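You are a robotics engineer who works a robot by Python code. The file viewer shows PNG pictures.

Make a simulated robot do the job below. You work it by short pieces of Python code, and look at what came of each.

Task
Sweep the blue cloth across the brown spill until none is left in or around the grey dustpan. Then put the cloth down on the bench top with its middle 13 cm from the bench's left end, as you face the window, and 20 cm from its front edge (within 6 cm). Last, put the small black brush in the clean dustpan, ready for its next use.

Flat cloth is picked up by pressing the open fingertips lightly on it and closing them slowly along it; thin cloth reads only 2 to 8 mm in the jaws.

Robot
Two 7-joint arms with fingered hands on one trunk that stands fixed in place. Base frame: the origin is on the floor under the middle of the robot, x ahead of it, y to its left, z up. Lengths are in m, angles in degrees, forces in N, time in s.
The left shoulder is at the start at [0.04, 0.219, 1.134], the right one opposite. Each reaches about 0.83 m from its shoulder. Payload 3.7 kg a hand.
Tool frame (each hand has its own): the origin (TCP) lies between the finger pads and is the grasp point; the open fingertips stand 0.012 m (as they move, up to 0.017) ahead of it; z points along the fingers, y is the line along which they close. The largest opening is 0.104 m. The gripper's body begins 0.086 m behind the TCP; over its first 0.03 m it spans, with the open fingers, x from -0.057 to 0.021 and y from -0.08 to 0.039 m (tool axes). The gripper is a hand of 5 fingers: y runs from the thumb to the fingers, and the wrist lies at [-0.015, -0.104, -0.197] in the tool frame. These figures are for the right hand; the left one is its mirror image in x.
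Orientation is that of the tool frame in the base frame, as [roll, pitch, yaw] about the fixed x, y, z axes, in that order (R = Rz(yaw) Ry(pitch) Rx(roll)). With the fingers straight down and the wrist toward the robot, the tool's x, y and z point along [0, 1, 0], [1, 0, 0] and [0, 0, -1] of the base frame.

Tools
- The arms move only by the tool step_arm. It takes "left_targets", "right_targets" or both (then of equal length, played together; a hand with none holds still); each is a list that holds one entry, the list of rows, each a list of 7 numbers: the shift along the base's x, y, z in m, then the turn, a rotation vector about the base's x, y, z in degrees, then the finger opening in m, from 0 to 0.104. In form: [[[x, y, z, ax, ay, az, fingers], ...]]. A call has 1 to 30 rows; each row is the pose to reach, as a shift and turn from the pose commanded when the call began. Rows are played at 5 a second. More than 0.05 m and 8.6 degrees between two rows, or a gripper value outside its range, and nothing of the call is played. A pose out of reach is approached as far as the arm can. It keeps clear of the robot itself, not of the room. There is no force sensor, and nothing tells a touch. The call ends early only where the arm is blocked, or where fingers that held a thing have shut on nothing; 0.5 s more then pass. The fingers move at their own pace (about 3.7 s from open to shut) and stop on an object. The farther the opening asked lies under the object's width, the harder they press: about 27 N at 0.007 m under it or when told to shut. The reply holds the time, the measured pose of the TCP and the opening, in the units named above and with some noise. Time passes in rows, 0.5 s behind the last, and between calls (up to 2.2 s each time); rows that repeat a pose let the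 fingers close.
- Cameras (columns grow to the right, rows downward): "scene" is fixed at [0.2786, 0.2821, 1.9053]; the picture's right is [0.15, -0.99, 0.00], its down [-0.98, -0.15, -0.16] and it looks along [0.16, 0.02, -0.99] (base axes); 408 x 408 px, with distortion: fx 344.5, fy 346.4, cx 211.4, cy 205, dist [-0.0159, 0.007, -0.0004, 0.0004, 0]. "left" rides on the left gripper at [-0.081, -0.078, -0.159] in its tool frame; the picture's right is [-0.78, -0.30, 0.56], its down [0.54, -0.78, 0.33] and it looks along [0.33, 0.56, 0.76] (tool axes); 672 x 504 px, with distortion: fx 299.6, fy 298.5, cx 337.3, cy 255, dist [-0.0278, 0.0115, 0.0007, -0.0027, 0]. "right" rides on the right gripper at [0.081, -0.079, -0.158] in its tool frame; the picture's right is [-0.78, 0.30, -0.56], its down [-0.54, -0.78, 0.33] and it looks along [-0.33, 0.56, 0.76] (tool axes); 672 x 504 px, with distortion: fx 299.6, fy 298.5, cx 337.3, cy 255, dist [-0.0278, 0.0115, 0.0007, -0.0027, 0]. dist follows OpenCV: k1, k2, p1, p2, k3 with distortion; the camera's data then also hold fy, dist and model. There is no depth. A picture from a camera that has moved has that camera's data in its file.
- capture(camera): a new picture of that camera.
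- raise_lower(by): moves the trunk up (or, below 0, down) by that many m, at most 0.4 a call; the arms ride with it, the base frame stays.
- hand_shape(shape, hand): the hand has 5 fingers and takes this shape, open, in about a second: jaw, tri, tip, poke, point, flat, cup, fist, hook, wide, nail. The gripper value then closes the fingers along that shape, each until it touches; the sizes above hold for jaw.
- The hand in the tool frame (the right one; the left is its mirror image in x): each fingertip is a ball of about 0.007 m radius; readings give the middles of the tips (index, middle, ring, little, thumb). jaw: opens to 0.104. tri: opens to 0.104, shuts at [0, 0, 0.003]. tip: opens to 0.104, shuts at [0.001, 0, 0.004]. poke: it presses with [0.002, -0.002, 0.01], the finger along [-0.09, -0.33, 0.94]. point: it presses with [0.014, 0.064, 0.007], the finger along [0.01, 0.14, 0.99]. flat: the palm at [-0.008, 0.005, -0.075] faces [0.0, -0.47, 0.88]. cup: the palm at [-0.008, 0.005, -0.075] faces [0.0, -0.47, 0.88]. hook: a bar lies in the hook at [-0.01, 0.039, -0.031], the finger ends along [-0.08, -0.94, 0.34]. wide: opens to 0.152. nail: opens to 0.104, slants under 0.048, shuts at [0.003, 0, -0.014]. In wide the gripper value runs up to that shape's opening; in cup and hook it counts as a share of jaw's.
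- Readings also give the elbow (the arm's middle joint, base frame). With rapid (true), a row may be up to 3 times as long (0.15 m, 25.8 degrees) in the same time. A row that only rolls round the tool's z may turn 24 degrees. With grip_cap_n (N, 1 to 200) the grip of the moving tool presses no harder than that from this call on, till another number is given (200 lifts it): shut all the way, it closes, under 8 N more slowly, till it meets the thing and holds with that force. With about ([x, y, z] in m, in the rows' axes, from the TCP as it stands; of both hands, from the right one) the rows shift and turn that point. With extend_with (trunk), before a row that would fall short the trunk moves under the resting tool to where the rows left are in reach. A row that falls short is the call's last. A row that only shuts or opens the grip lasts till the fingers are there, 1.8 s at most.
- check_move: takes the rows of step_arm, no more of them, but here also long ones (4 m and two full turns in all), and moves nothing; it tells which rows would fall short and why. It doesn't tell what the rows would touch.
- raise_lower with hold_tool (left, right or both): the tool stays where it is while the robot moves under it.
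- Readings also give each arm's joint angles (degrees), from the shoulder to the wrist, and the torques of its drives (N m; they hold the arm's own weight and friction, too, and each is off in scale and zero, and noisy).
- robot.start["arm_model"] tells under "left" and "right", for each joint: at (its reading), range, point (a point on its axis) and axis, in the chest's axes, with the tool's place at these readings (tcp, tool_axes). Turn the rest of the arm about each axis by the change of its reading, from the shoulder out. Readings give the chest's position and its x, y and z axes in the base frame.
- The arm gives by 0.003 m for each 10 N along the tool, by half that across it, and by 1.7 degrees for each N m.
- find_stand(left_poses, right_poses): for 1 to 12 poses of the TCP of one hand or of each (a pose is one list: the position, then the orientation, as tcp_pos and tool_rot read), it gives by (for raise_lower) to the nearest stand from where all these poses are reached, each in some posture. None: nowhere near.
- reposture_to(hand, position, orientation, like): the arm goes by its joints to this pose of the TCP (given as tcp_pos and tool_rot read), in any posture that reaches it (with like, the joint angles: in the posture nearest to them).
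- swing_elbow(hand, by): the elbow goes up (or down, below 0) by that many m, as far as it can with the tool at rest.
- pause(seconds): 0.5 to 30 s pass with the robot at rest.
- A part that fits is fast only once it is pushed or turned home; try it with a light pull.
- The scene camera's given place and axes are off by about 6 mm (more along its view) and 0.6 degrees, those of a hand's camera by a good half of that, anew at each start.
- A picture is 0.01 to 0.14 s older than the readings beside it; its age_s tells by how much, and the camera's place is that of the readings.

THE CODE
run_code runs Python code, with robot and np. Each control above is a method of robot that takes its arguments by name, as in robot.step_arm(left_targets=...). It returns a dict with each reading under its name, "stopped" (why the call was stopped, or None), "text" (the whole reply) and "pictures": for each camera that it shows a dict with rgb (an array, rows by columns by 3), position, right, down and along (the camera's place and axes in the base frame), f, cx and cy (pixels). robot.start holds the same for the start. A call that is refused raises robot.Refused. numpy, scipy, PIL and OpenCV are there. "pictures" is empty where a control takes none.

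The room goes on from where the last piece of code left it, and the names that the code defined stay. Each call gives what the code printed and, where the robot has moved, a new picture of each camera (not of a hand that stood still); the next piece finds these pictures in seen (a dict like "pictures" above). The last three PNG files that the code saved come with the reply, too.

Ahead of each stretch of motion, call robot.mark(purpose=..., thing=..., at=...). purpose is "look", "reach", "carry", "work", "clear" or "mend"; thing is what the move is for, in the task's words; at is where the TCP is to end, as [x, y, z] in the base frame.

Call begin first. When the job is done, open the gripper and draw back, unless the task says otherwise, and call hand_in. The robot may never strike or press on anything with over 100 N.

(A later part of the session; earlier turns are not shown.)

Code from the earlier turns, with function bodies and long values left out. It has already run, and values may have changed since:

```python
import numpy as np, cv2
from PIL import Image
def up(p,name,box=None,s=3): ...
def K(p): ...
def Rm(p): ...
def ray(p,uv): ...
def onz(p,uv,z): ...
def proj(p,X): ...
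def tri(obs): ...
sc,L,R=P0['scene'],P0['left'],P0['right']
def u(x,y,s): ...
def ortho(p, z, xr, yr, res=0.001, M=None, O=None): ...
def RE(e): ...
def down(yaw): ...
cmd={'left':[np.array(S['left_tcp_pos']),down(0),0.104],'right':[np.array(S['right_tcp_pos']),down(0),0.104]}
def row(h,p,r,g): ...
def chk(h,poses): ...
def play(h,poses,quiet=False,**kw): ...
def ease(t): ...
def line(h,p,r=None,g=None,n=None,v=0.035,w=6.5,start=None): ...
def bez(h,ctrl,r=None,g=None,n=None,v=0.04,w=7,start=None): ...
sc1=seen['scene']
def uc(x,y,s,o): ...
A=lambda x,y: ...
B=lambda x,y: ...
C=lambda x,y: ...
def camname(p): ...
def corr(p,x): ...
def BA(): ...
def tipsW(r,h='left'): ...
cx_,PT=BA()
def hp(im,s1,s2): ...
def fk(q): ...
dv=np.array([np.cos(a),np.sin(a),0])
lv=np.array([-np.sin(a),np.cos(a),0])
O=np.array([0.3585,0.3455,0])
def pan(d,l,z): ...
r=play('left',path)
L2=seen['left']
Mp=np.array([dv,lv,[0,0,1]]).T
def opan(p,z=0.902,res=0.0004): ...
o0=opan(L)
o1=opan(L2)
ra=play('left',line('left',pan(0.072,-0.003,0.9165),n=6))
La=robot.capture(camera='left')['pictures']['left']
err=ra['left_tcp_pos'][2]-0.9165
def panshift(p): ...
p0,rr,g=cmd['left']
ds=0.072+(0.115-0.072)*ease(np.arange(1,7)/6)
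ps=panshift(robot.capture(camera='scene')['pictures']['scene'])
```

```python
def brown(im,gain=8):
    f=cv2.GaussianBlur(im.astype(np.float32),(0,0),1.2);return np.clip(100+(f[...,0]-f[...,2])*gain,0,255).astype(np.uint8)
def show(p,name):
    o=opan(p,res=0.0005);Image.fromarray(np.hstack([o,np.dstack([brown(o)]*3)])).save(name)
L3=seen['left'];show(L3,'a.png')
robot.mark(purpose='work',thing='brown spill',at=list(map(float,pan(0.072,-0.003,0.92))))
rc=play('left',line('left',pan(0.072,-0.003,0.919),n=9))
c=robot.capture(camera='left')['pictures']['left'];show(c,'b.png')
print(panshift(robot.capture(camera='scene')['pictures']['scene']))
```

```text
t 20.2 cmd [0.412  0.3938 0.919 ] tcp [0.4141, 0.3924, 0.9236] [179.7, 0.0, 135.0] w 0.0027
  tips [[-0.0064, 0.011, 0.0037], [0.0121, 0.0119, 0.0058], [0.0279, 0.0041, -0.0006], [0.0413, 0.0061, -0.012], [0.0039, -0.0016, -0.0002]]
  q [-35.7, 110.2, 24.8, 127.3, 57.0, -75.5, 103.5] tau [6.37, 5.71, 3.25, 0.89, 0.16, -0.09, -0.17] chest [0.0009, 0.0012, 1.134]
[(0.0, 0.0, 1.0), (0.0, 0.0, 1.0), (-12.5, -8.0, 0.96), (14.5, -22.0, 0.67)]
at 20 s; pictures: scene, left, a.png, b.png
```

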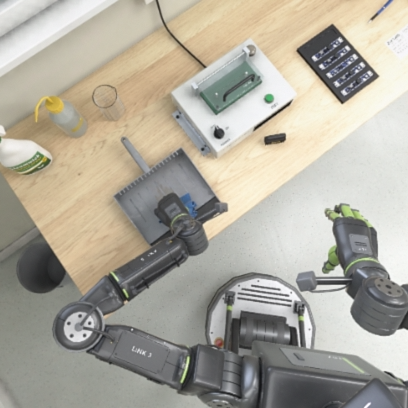

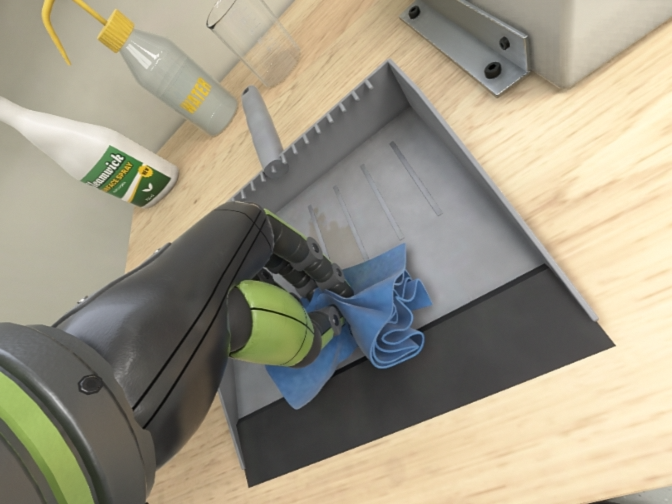

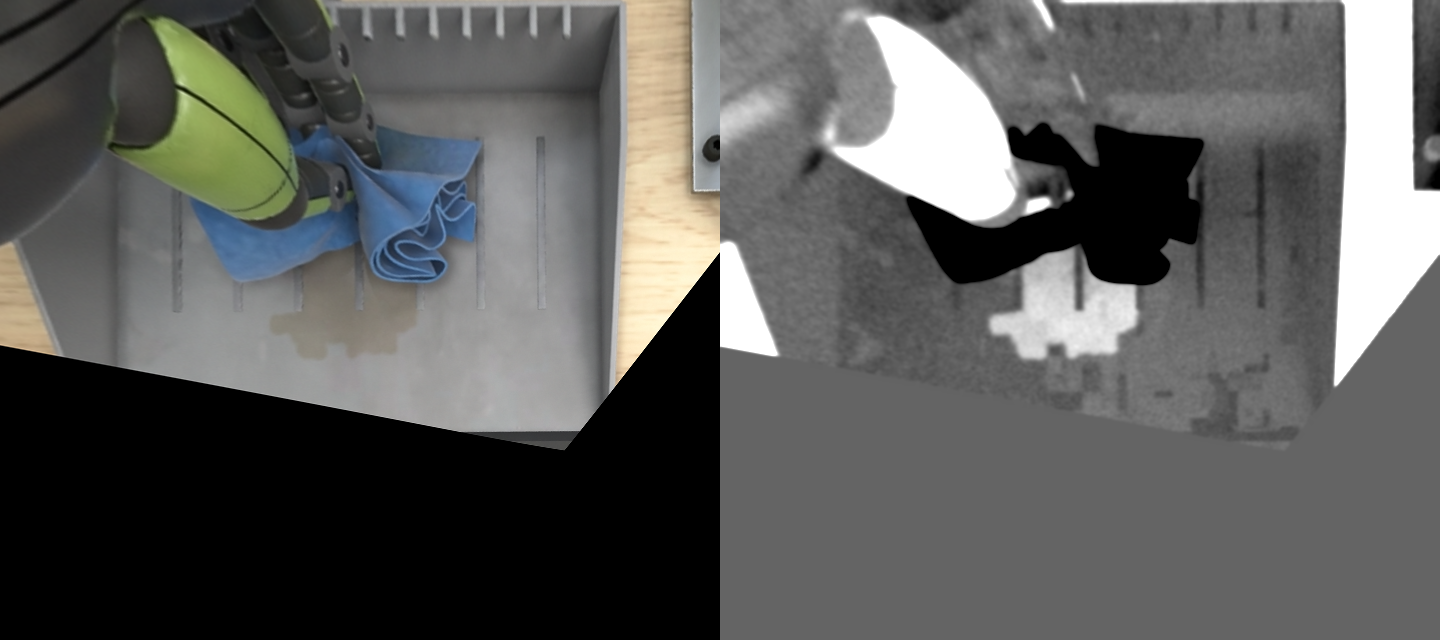

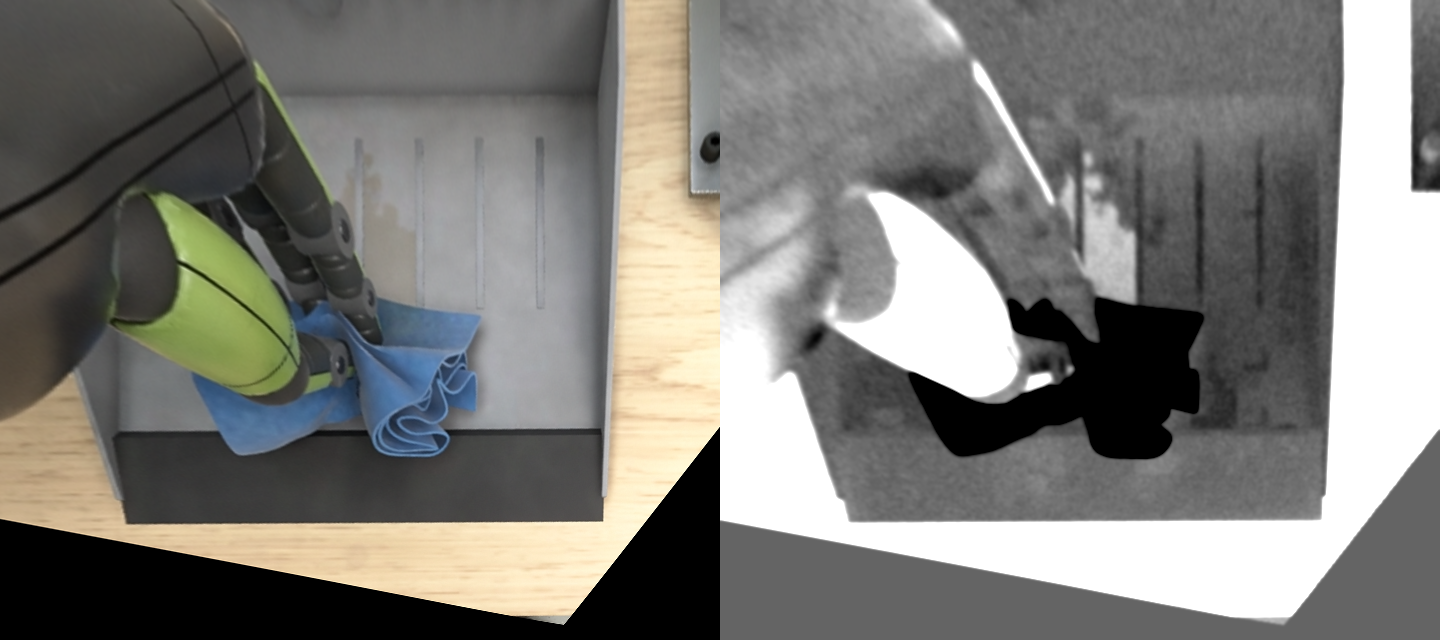

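```python
def strokes(ws,n=8):
    out=[];st=cmd['left']
    for w in ws:
        seg=line('left',pan(*w[:3]),n=(w[3] if len(w)>3 else n),start=st);out+=seg;st=seg[-1]
    return out
def look(name):
    c=robot.capture(camera='left')['pictures']['left'];show(c,name)
    print(panshift(robot.capture(camera='scene')['pictures']['scene']));return c
robot.mark(purpose='work',thing='brown spill',at=list(map(float,pan(0.168,-0.003,0.92))))
r=play('left',strokes([(0.168,-0.003,0.917)],9));c=look('a.png')
ps=panshift(robot.capture(camera='scene')['pictures']['scene'])
if abs(ps[1][0])<5 and ps[1][2]>0.9:
    r=play('left',strokes([(0.075,0.008,0.917),(0.168,0.0,0.917)],9));c=look('b.png')
```

```text
t 22.3 cmd [0.4804 0.4611 0.917 ] tcp [0.4811, 0.459, 0.9218] [179.9, 0.0, 135.0] w 0.0027
  tips [[-0.0064, 0.011, 0.0037], [0.0121, 0.0119, 0.0058], [0.0279, 0.0041, -0.0006], [0.0413, 0.0061, -0.012], [0.0039, -0.0016, -0.0002]]
  q [-41.6, 114.4, 25.9, 106.8, 62.4, -62.5, 90.7] tau [6.6, 5.9, 2.94, -1.28, -0.34, 0.02, -0.11] chest [0.0009, 0.002, 1.1324]
[(6.0, 0.0, 0.98), (5.5, 0.0, 0.99), (4.5, 0.0, 1.0), (5.0, 0.5, 1.0)]
at 23 s; pictures: scene, left, a.png
```

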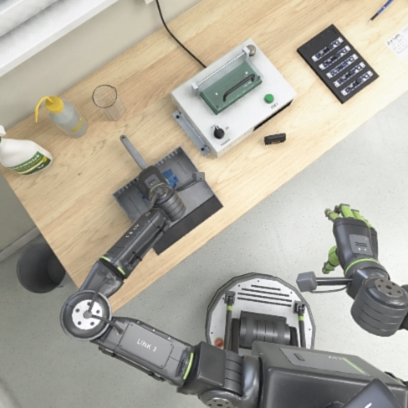

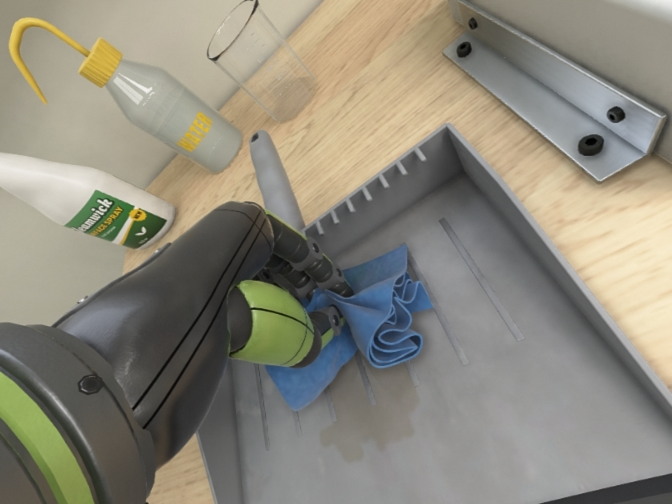

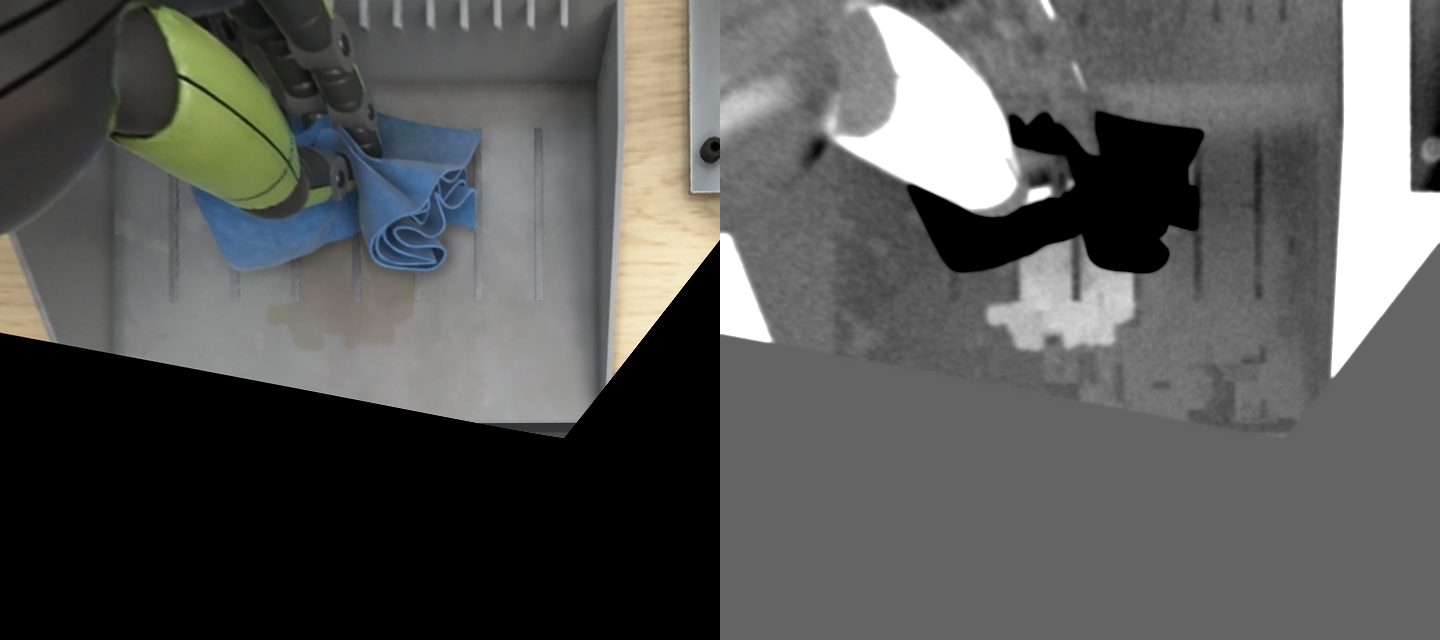

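```python
L5=c
def level(p,dd=0):
    o=opan(p,res=0.0005).astype(float);k=int(dd/0.0005)
    a_=o[315-k:340-k,320:400].mean((0,1));b_=o[365-k:385-k,280:440].mean((0,1));return (a_/b_).round(3),round((a_[0]/a_[2])/(b_[0]/b_[2]),3)
print(level(L3),level(L5,0.005))
robot.mark(purpose='work',thing='brown spill',at=list(map(float,pan(0.16,0.003,0.92))))
r=play('left',strokes([(0.08,0.003,0.914)],9));c=look('a.png')
ps=panshift(robot.capture(camera='scene')['pictures']['scene'])
if abs(ps[1][0])<8 and ps[1][2]>0.9:
    dd=ps[1][0]/1000
    r=play('left',strokes([(0.156+dd,0.003,0.914)],9));c=look('b.png');print(level(c,dd))
```

```text
(array([0.85 , 0.815, 0.755]), np.float64(1.126)) (array([0.866, 0.837, 0.788]), np.float64(1.099))
t 24.8 cmd [0.4135 0.4037 0.914 ] tcp [0.4164, 0.4042, 0.9221] [179.2, 0.1, 135.0] w 0.0027
  tips [[-0.0064, 0.011, 0.0037], [0.0122, 0.0139, 0.0051], [0.0279, 0.0041, -0.0006], [0.0413, 0.0061, -0.012], [0.0039, -0.0016, -0.0002]]
  q [-34.4, 108.8, 23.0, 126.1, 55.8, -74.4, 101.6] tau [3.94, 4.87, 1.56, 2.12, 0.89, 0.09, -0.23] chest [0.001, 0.0023, 1.1324]
[(6.0, -0.5, 0.98), (5.5, -0.5, 0.99), (-2.0, 0.5, 0.96), (21.5, -14.0, 0.67)]
t 27.0 cmd [0.4716 0.4608 0.914 ] tcp [0.4733, 0.4589, 0.9208] [179.7, -0.1, 135.0] w 0.0028
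  tips [[-0.0064, 0.011, 0.0037], [0.0123, 0.0133, 0.0054], [0.0279, 0.0041, -0.0006], [0.0413, 0.0061, -0.012], [0.0039, -0.0016, -0.0002]]
  q [-39.8, 113.1, 24.4, 108.5, 61.3, -63.1, 91.1] tau [5.77, 5.78, 2.53, -0.8, -0.15, 0.0, -0.13] chest [0.0007, 0.0019, 1.1324]
[(6.0, 0.0, 0.98), (5.5, -0.5, 0.99), (4.5, 0.0, 1.0), (5.0, 0.5, 1.0)]
(array([0.853, 0.831, 0.795]), np.float64(1.072))
at 27 s; pictures: scene, left, a.png, b.png
```

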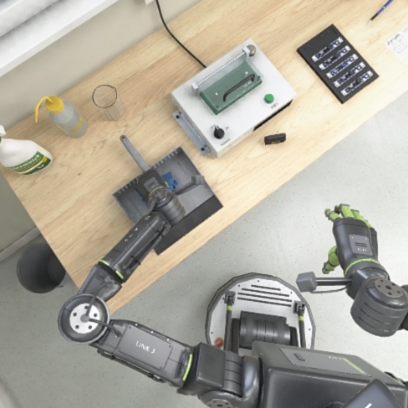

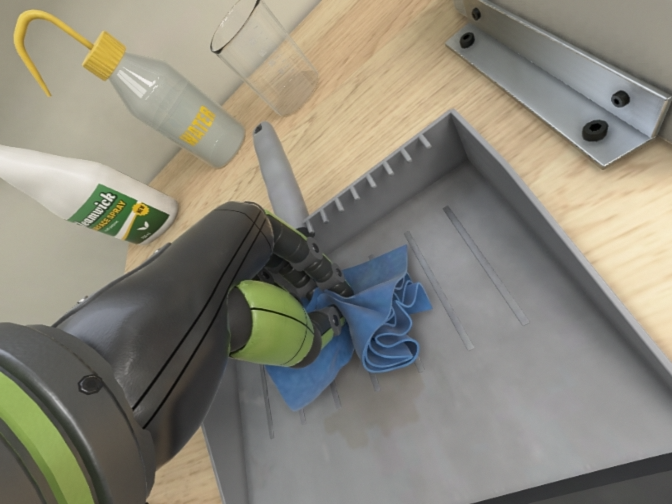

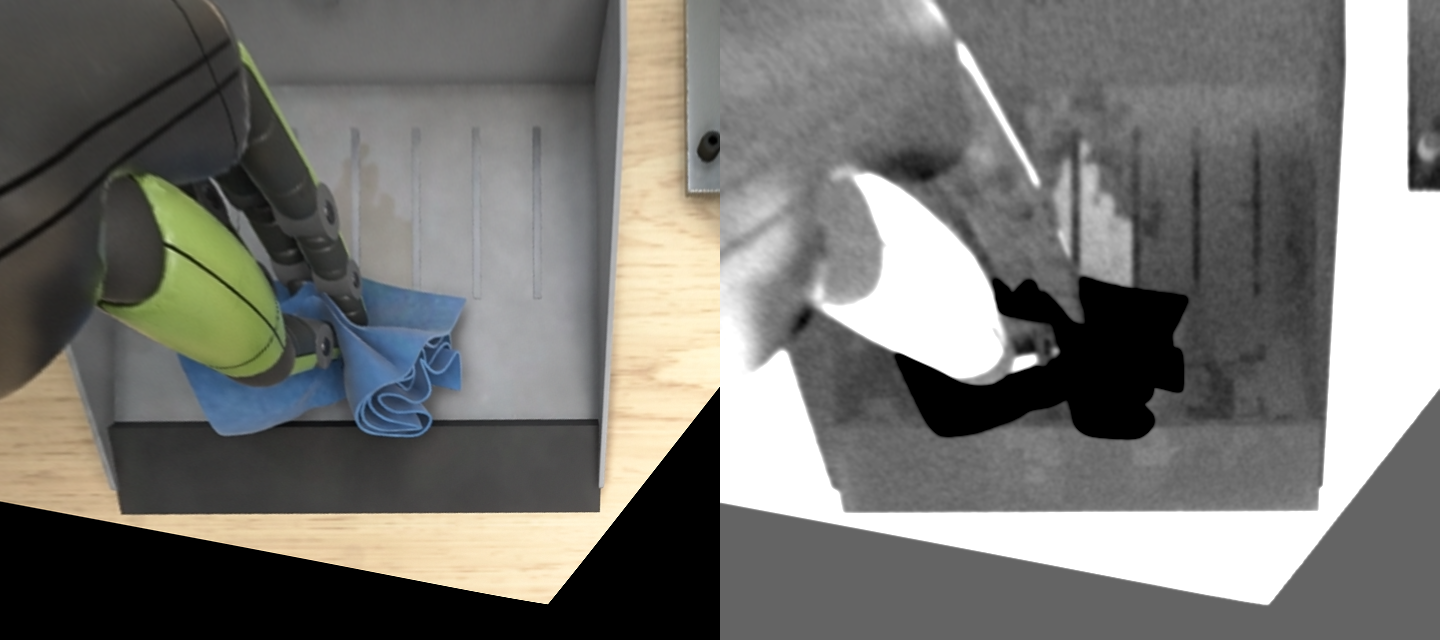

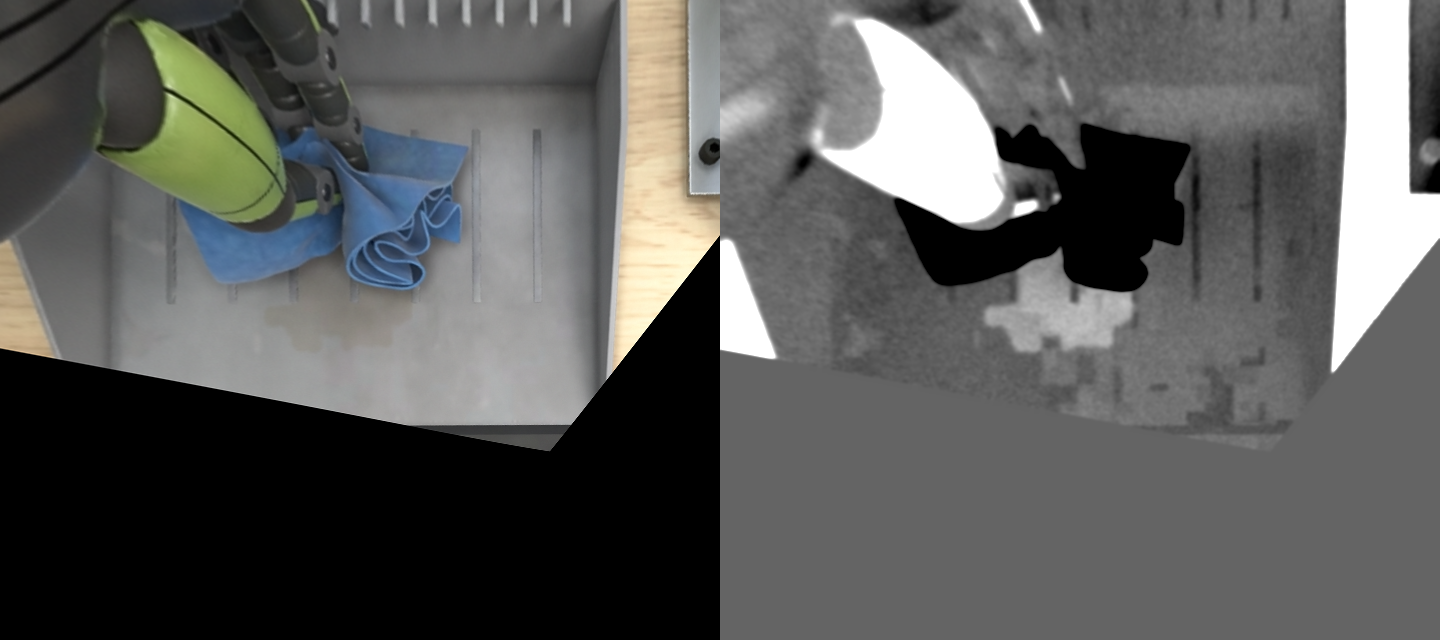

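```python
robot.mark(purpose='work',thing='brown spill',at=list(map(float,pan(0.162,0.025,0.92))))
z=0.915
r=play('left',strokes([(0.08,-0.022,z),(0.162,-0.022,z),(0.08,0.025,z),(0.162,0.025,z)],7));c=look('b.png');print(level(c,0.005))
```

```text
t 32.9 cmd [0.4565 0.4769 0.915 ] tcp [0.4567, 0.4745, 0.9221] [179.7, -0.1, 135.0] w 0.0028
  tips [[-0.0064, 0.011, 0.0037], [0.0123, 0.0133, 0.0054], [0.0279, 0.0041, -0.0006], [0.0413, 0.0061, -0.012], [0.0039, -0.0016, -0.0002]]
  q [-35.2, 107.7, 21.7, 110.2, 59.3, -64.7, 87.6] tau [5.2, 5.7, 2.29, -0.7, -0.13, 0.12, -0.19] chest [-0.0002, 0.0015, 1.1346]
[(6.0, 0.5, 0.98), (5.5, -0.5, 0.99), (4.5, 0.0, 1.0), (5.0, 0.5, 1.0)]
(array([0.897, 0.884, 0.863]), np.float64(1.04))
at 33 s; pictures: scene, left, b.png
```

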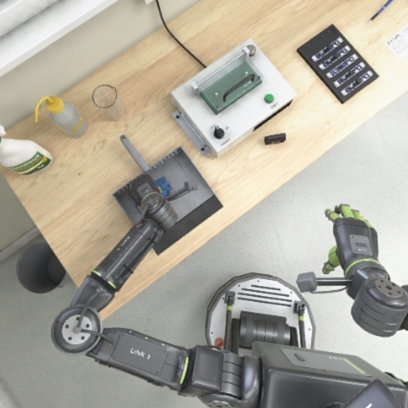

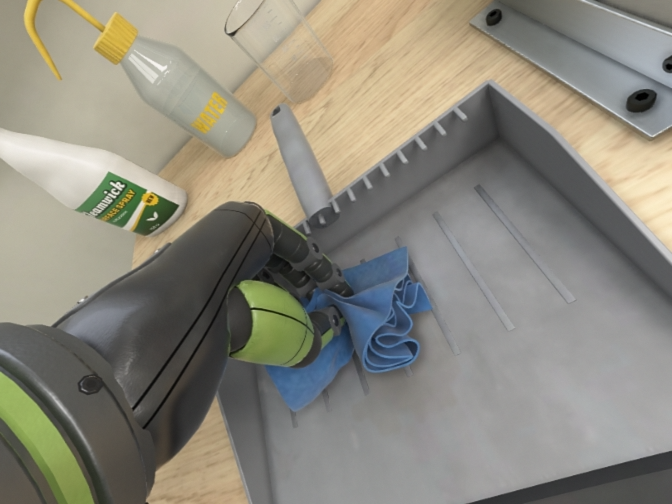

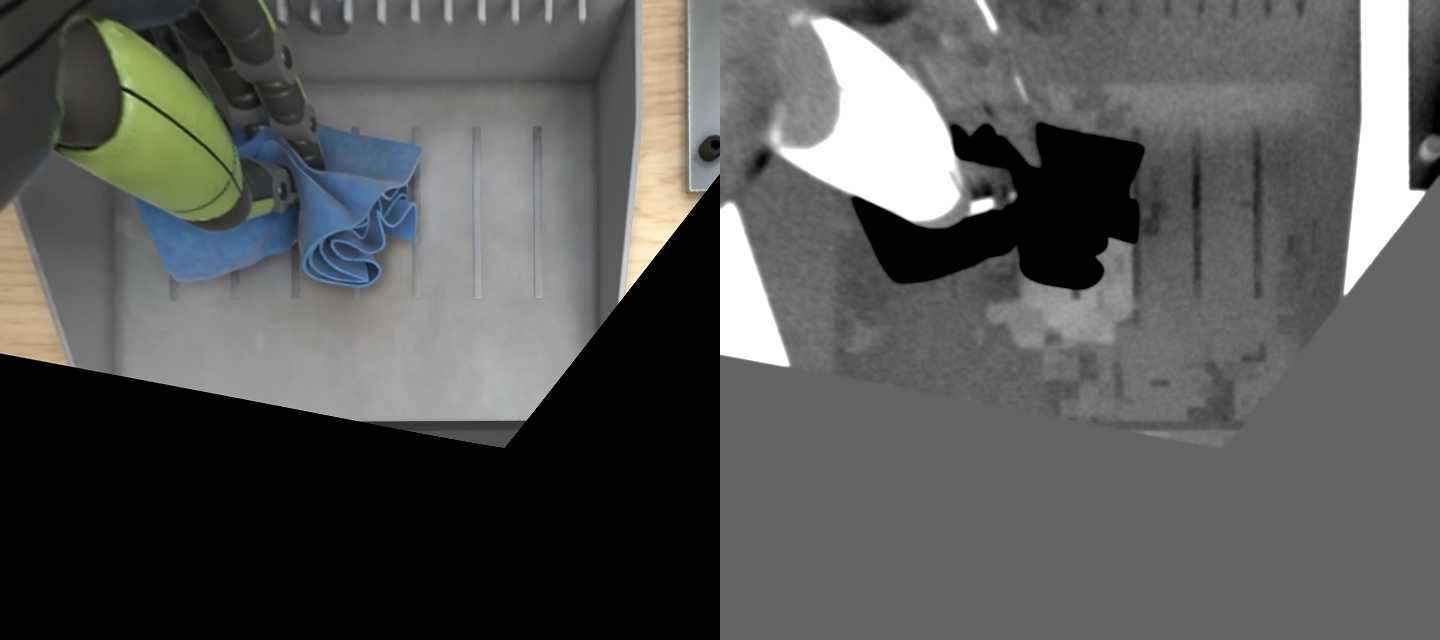

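```python
robot.mark(purpose='work',thing='brown spill',at=list(map(float,pan(0.085,0.035,0.92))))
r=play('left',strokes([(0.162,-0.04,z),(0.162,0.03,z),(0.16,-0.04,z),(0.125,0.03,z),(0.10,-0.04,z),(0.085,0.035,z)],6));c=look('b.png')
```

```text
Traceback (most recent call last):
  File "code19", line 3, in <module>
    r=play('left',strokes([(0.162,-0.04,z),(0.162,0.03,z),(0.16,-0.04,z),(0.125,0.03,z),(0.10,-0.04,z),(0.085,0.035,z)],6));c=look('b.png')
  File "code5", line 6, in play
    r=robot.step_arm(**{h+'_targets':[rows]},**kw)
Refused: the rows must be a list of 1 to 30 entries
at 33 s; pictures: none, as the robot has not moved
```

```python
r=play('left',strokes([(0.162,-0.04,z),(0.162,0.03,z),(0.16,-0.04,z),(0.125,0.03,z),(0.10,-0.04,z),(0.085,0.035,z)],5));c=look('b.png')
```

```text
t 39.3 cmd [0.3946 0.43   0.915 ] tcp [0.3968, 0.4273, 0.921] [179.4, 0.1, 134.9] w 0.0026
  tips [[-0.0064, 0.011, 0.0037], [0.0116, 0.0137, 0.0052], [0.0279, 0.0041, -0.0006], [0.0413, 0.0061, -0.012], [0.0039, -0.0016, -0.0002]]
  q [-23.4, 97.4, 16.2, 127.7, 52.5, -78.9, 92.4] tau [3.13, 7.07, 1.87, 0.87, 0.36, -0.9, -0.28] chest [0.0003, 0.0018, 1.1344]
[(6.0, -1.0, 0.98), (5.5, -0.5, 0.99), (4.5, 0.0, 1.0), (9.5, 0.5, 0.7)]
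at 39 s; pictures: scene, left, b.png
```

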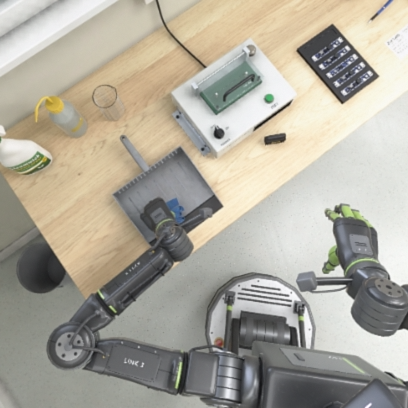

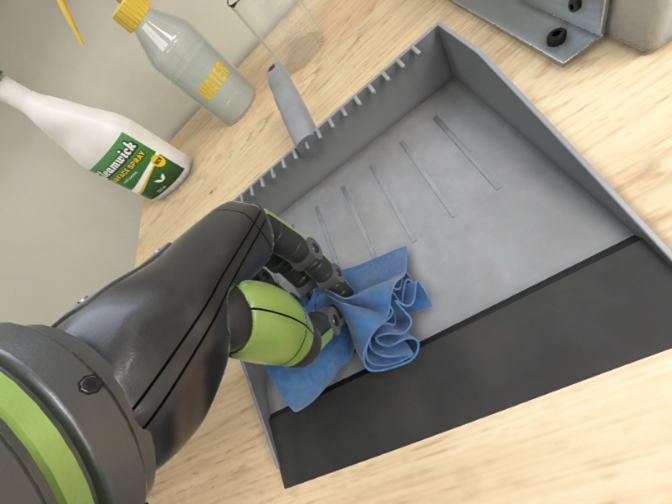

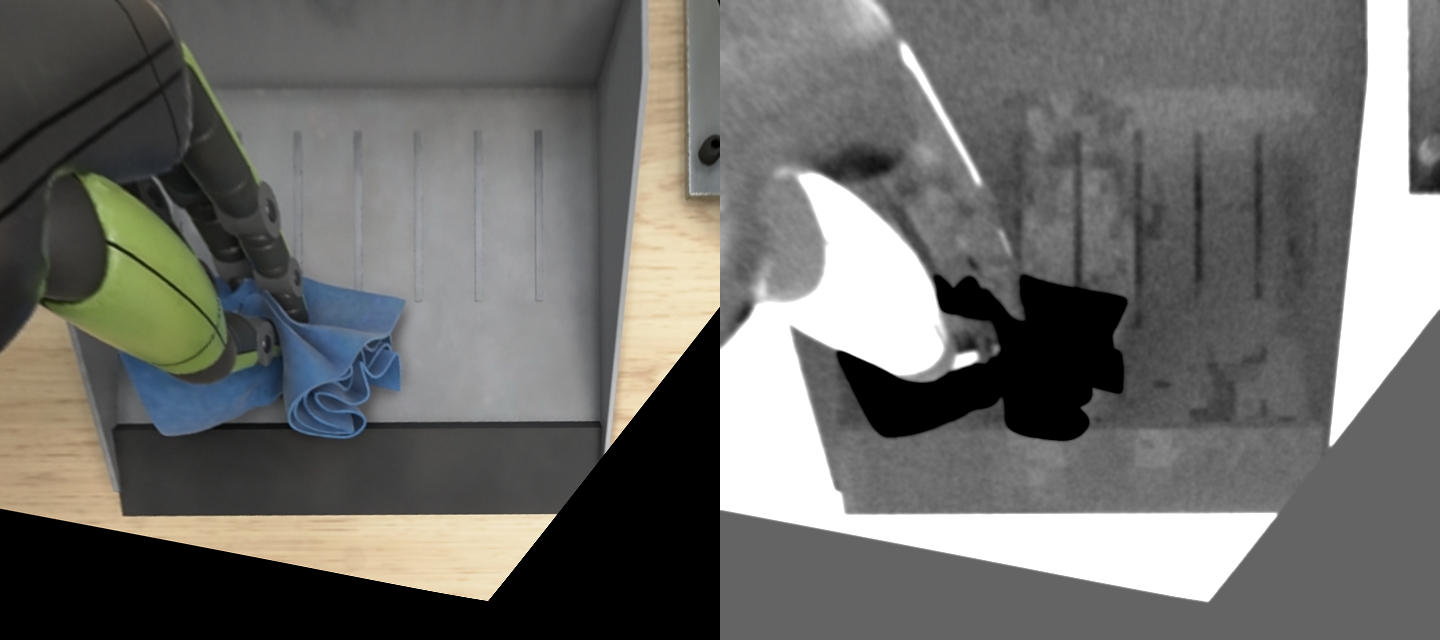

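```python
L8=c
robot.mark(purpose='work',thing='brown spill',at=list(map(float,pan(0.162,0.035,0.92))))
r=play('left',strokes([(0.10,-0.04,z),(0.105,0.033,z),(0.115,-0.04,z),(0.13,0.033,z),(0.15,-0.04,z),(0.162,0.035,z)],5));c=look('b.png');print(level(c,0.005))
```

```text
t 45.8 cmd [0.4495 0.484  0.915 ] tcp [0.4516, 0.4823, 0.9202] [179.7, 0.1, 134.8] w 0.0026
  tips [[-0.0064, 0.011, 0.0037], [0.0116, 0.0137, 0.0052], [0.0279, 0.0041, -0.0006], [0.0413, 0.0061, -0.012], [0.0039, -0.0016, -0.0002]]
  q [-31.3, 106.4, 18.1, 110.5, 59.0, -64.3, 86.2] tau [5.53, 6.26, 2.5, -0.72, 0.01, -0.75, -0.28] chest [0.0012, 0.0009, 1.1335]
[(6.0, 0.5, 0.97), (5.5, -0.5, 0.99), (4.5, 0.0, 1.0), (5.0, 0.5, 1.0)]
(array([0.926, 0.923, 0.919]), np.float64(1.007))
at 46 s; pictures: scene, left, b.png
```

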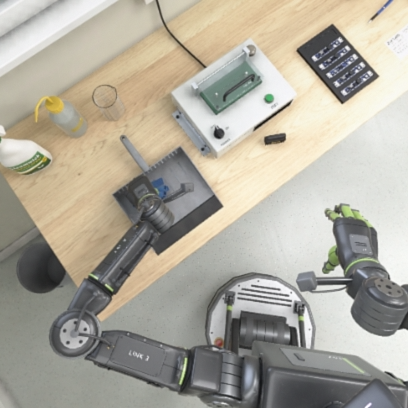

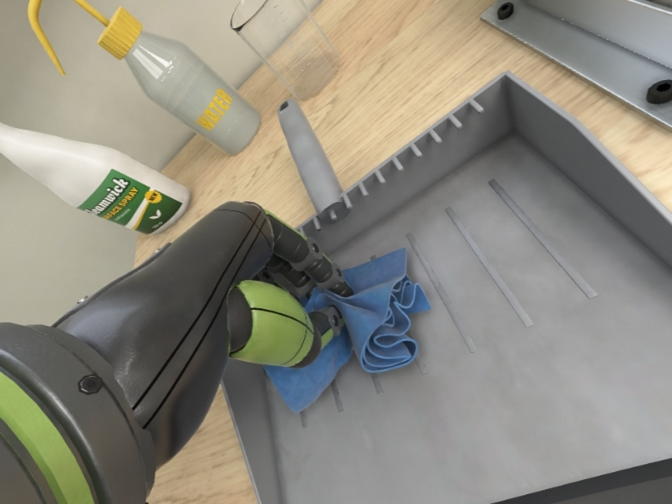

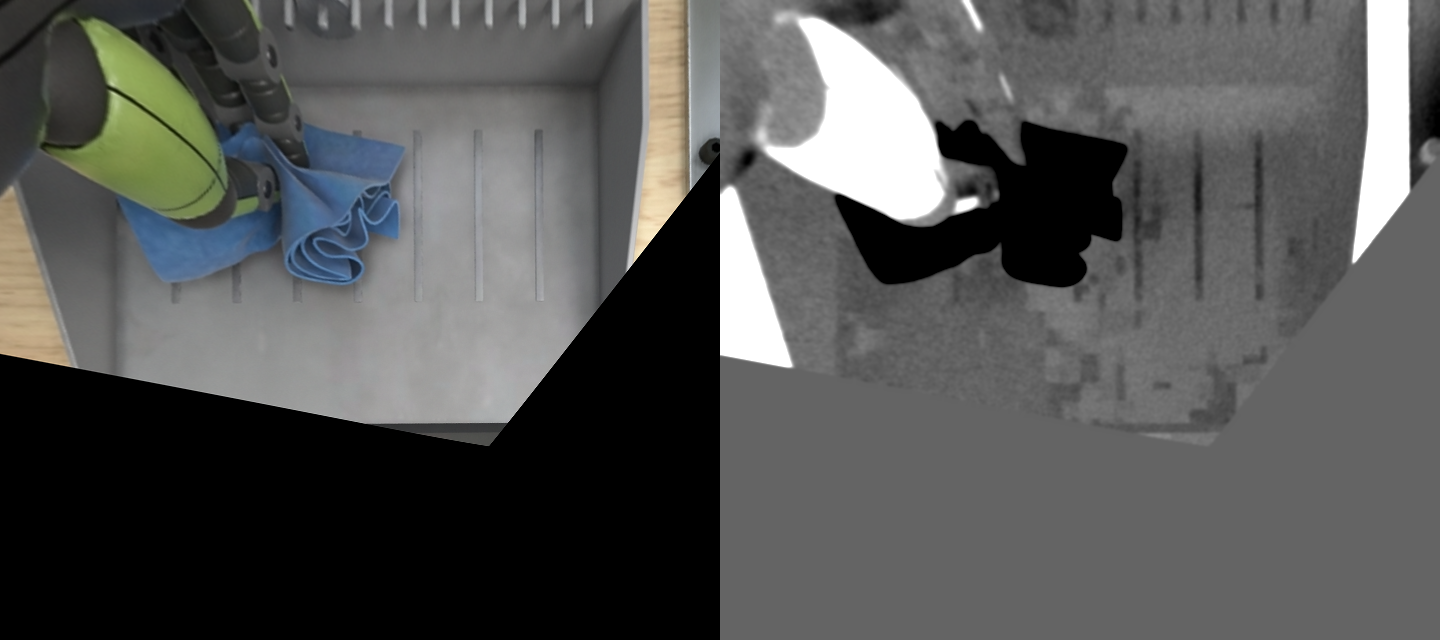

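```python
def avg(n=6,cam='left'):
    ps=[robot.capture(camera=cam)['pictures'][cam] for _ in range(n)]
    os_=np.mean([opan(p,res=0.0004).astype(np.float32) for p in ps],0);return ps[-1],os_
def showavg(os_,name):
    f=cv2.GaussianBlur(os_,(0,0),1.0)
    b=np.clip(110+(f[...,0]-f[...,2])*20,0,255).astype(np.uint8)
    g=np.clip((f-np.median(f[250:500,300:700]))*4+140,0,255).astype(np.uint8)
    Image.fromarray(np.hstack([g[60:680,110:790],np.dstack([b]*3)[60:680,110:790]])).save(name)
L9,o9=avg();showavg(o9,'a.png');showavg(opan(L,res=0.0004).astype(np.float32),'b.png');showavg(opan(L8,res=0.0004).astype(np.float32),'c.png')
```

```text
at 46 s; pictures: a.png, b.png, c.png
```

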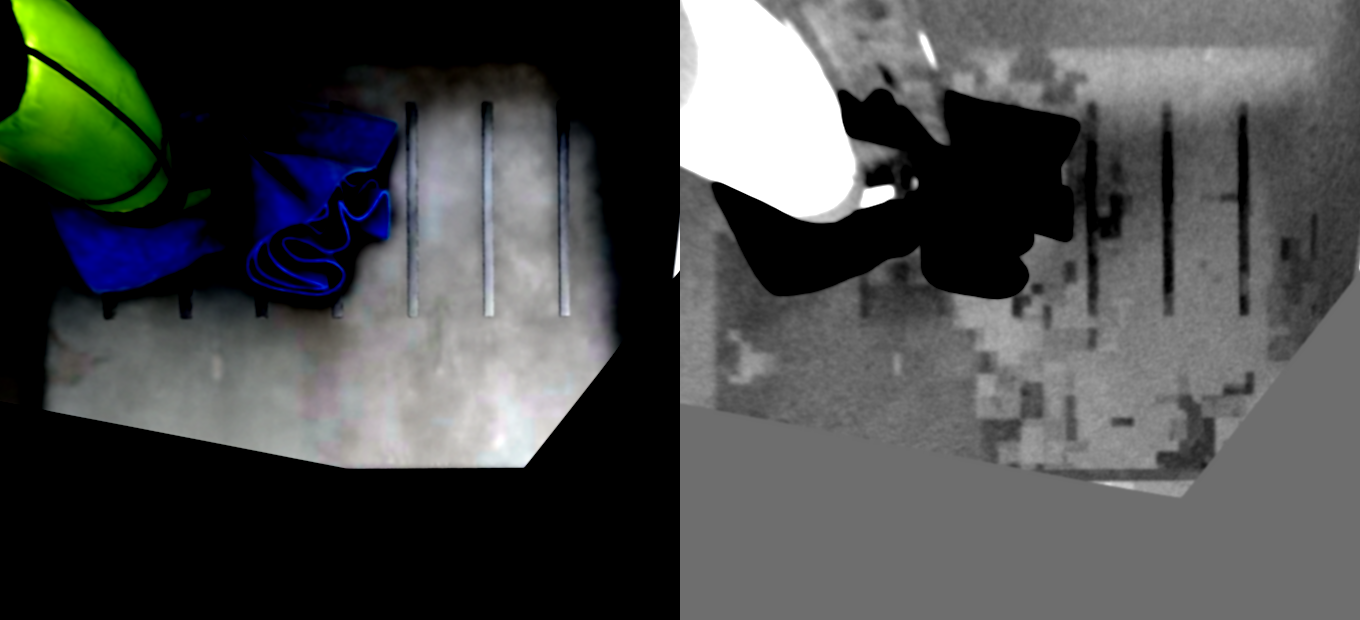

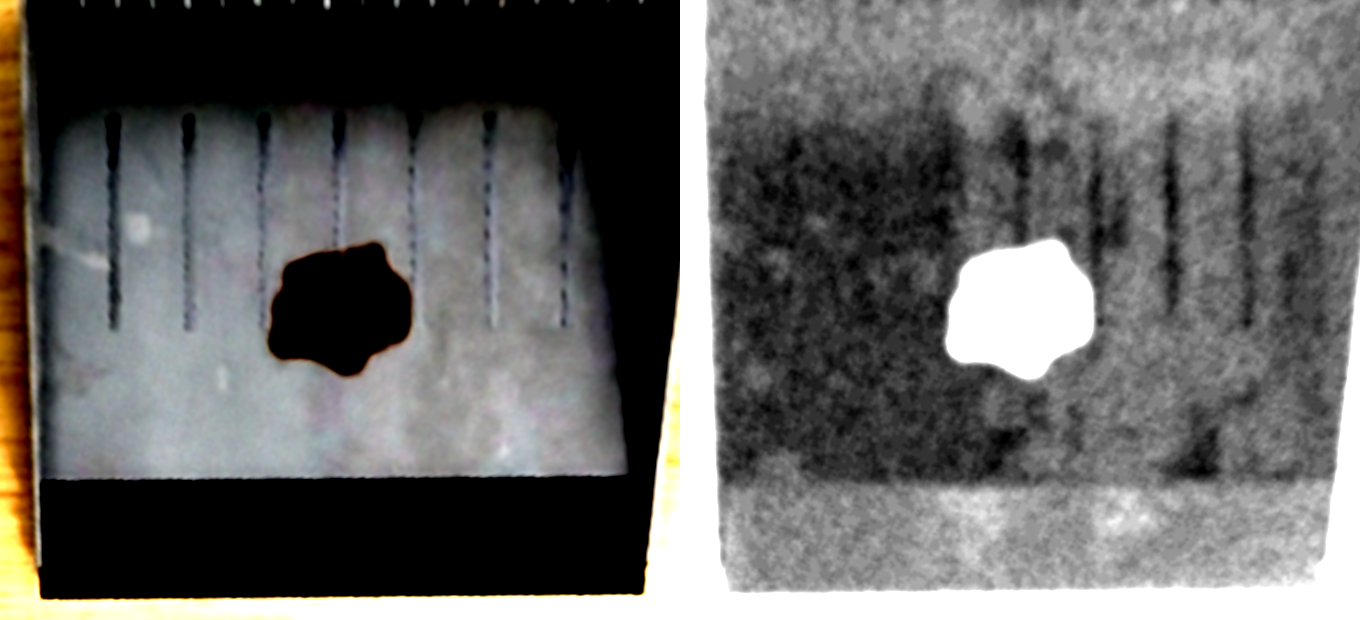

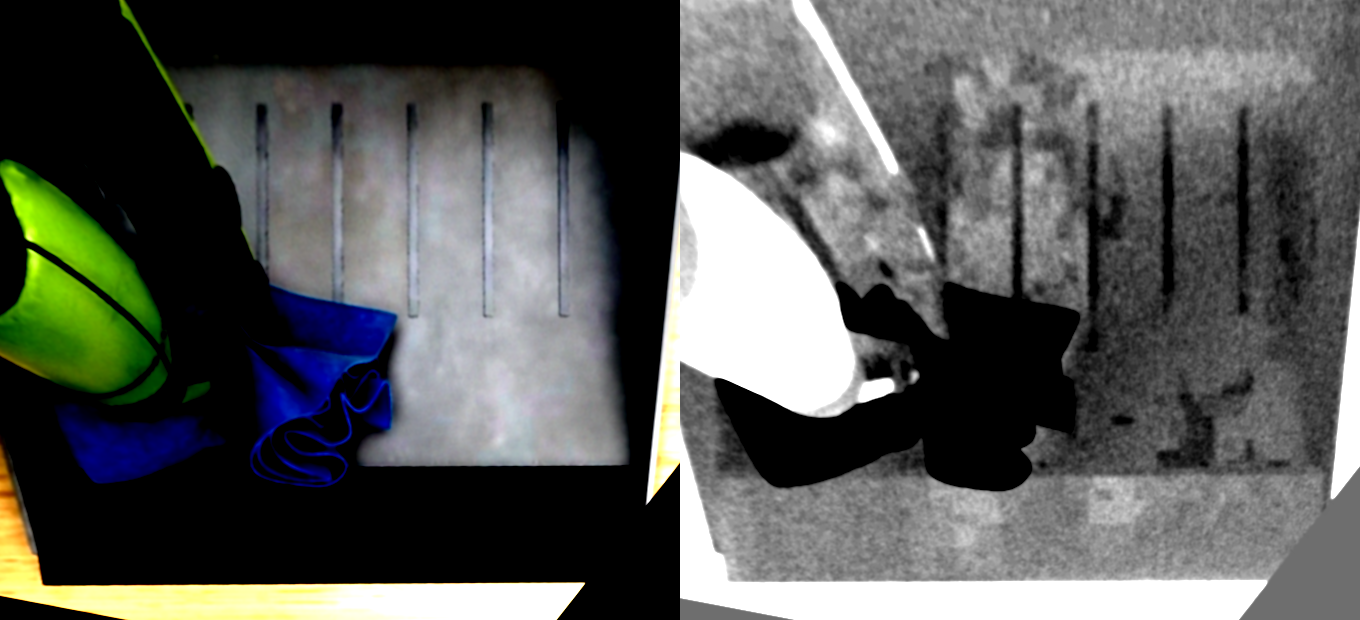

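```python
robot.mark(purpose='work',thing='brown spill',at=list(map(float,pan(0.095,0.035,0.92))))
r=play('left',strokes([(0.162,-0.035,z),(0.162,0.03,z),(0.15,-0.035,z),(0.095,0.035,z,6)],5))
L10,o10=avg();showavg(o10,'a.png')
```

```text
t 50.3 cmd [0.4017 0.4371 0.915 ] tcp [0.4038, 0.4368, 0.9215] [179.3, 0.0, 134.9] w 0.003
  tips [[-0.0064, 0.011, 0.0037], [0.0121, 0.0146, 0.0058], [0.0279, 0.0041, -0.0006], [0.0413, 0.0061, -0.012], [0.0039, -0.0016, -0.0002]]
  q [-21.7, 100.2, 12.7, 125.5, 53.6, -75.5, 92.8] tau [3.18, 6.97, 1.95, 1.51, 0.6, -0.61, -0.25] chest [0.001, 0.001, 1.1335]
at 50 s; pictures: scene, left, a.png
```

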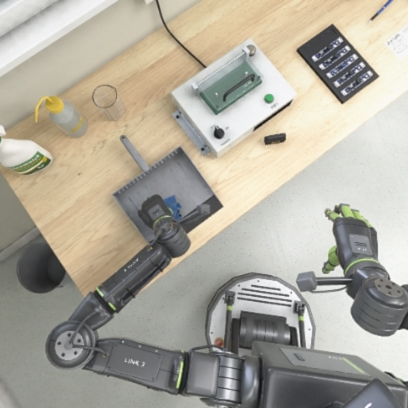

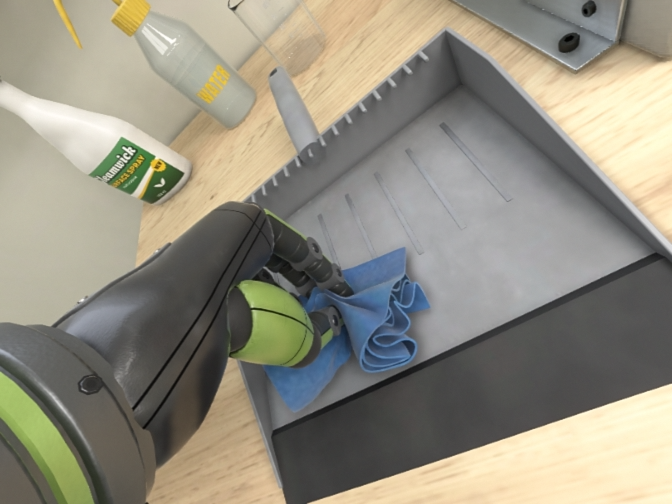

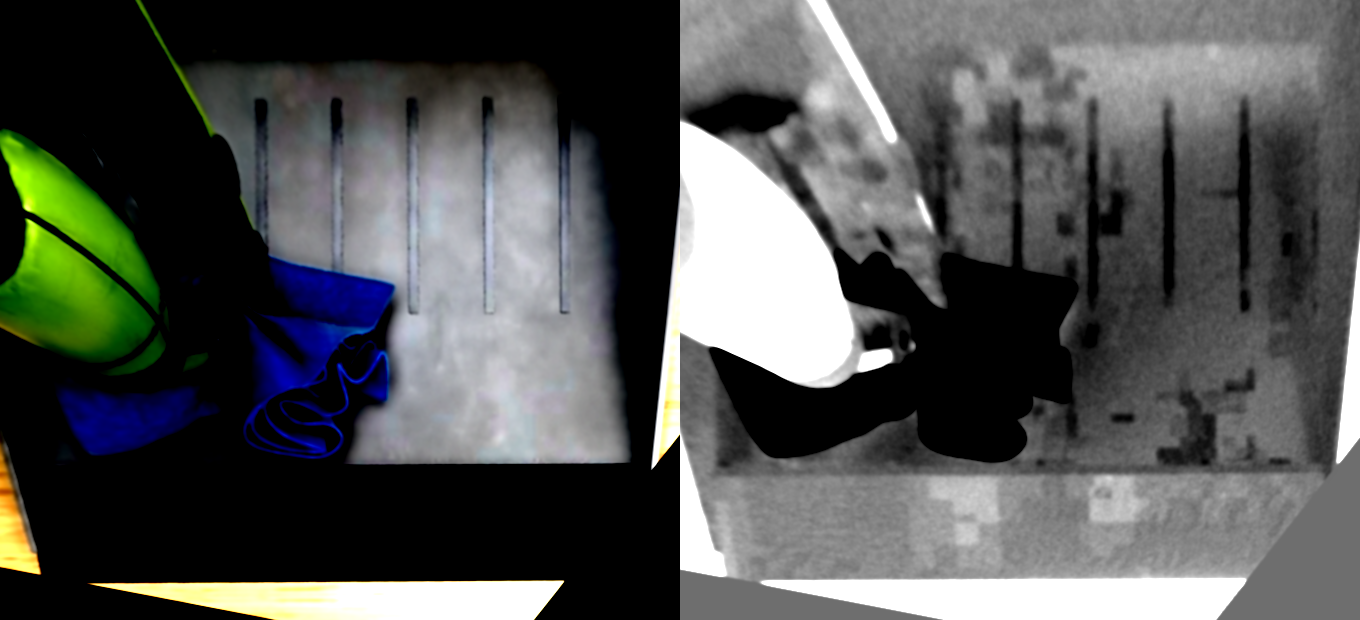

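```python
scc=corr(sc,cx_);Lc=corr(L,cx_)
cn=onz(scc,u(301,964,3),.9);fe=onz(scc,u(1200,274,3),.9);le=onz(scc,u(30,562,3),.9)
print(cn,fe,le)
e1=(fe-cn)/np.linalg.norm(fe-cn);e2=(le-cn)/np.linalg.norm(le-cn);print(e1,e2,e1@e2)
for uv in [u(982,1000,2),u(1230,20,2),u(440,812,2),u(630,998,2)]:
    q=onz(Lc,uv,.9)-cn;print(q@e1,q@e2)
T=cn+0.13*e1+0.20*e2;print('target',T)
assert np.linalg.norm(T[:2]-[0.305,0.615])<0.02
p0=cmd['left'][0];tp=np.array([T[0]+0.003,T[1]-0.001,0.925])
robot.mark(purpose='carry',thing='blue cloth',at=list(map(float,tp)))
path=bez('left',[[p0[0],p0[1],1.07],[p0[0]-.02,p0[1]+.03,1.06],[tp[0],tp[1],1.06],[tp[0],tp[1],1.04],tp],down(45))
print(np.array([[(q[0]-O)@dv,(q[0]-O)@lv,q[0][2]] for q in path]))
r=play('left',path)
```

```text
[0.0716 0.565  0.9   ] [ 0.8917 -0.2449  0.9   ] [0.4136 0.91   0.9   ]
[ 0.7115 -0.7027  0.    ] [0.704  0.7102 0.    ] 0.001860455689597604
0.13550191700819 -0.004438713459329723
0.8247457313896008 -0.00840134386410897
0.005019095398993453 0.4792126998456602
0.0012874996339968206 0.20409742018189614
target [0.3049 0.6157 0.9   ]
[[0.095  0.035  0.9199]
 [0.0951 0.0352 0.9338]
 [0.0953 0.0364 0.9551]
 [0.0962 0.0402 0.9824]
 [0.0991 0.051  1.0126]
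 [0.1059 0.0754 1.0373]
 [0.1161 0.1098 1.0486]
 [0.1272 0.1466 1.0493]
 [0.1381 0.1817 1.041 ]
 [0.1469 0.2098 1.0212]
 [0.1512 0.2232 0.9924]
 [0.1524 0.2268 0.9651]
 [0.1526 0.2274 0.9438]
 [0.1526 0.2275 0.9299]
 [0.1526 0.2275 0.925 ]]
t 53.7 cmd [0.3079 0.6147 0.925 ] tcp [0.3072, 0.6131, 0.9271] [-180.0, 0.0, 135.1] w 0.0028
  tips [[-0.0064, 0.011, 0.0037], [0.0121, 0.0146, 0.0058], [0.0279, 0.0041, -0.0006], [0.0413, 0.0061, -0.012], [0.005, -0.0006, -0.0001]]
  q [-17.4, 51.3, 53.8, 111.8, 41.1, -95.0, 24.6] tau [3.08, 9.82, 3.57, 4.77, -0.2, 0.86, -0.13] chest [0.0015, 0.0029, 1.133]
at 54 s; pictures: scene, left
```

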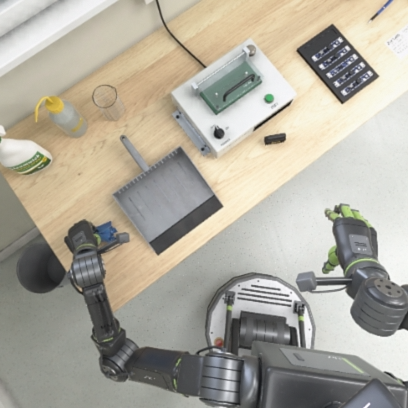

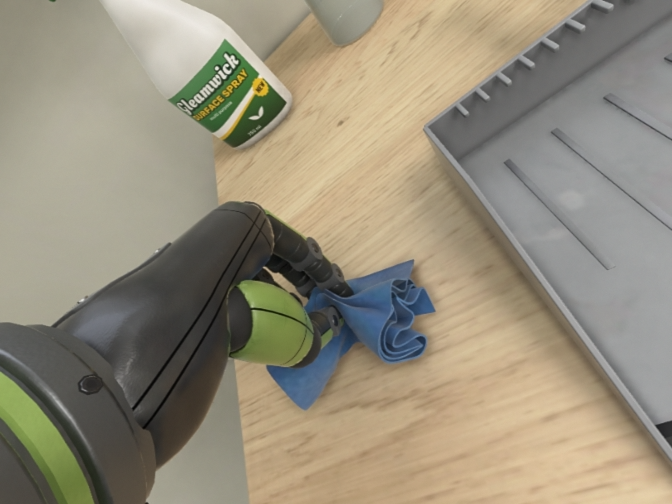

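```python
s2,os2=avg(8,'scene');showavg(os2,'a.png')
L11,o11=avg(4);showavg(o11,'b.png')
Image.fromarray(np.hstack([opan(sc1,res=0.0005),opan(s2,res=0.0005)])).save('c.png')
```

```text
at 54 s; pictures: a.png, b.png, c.png
```

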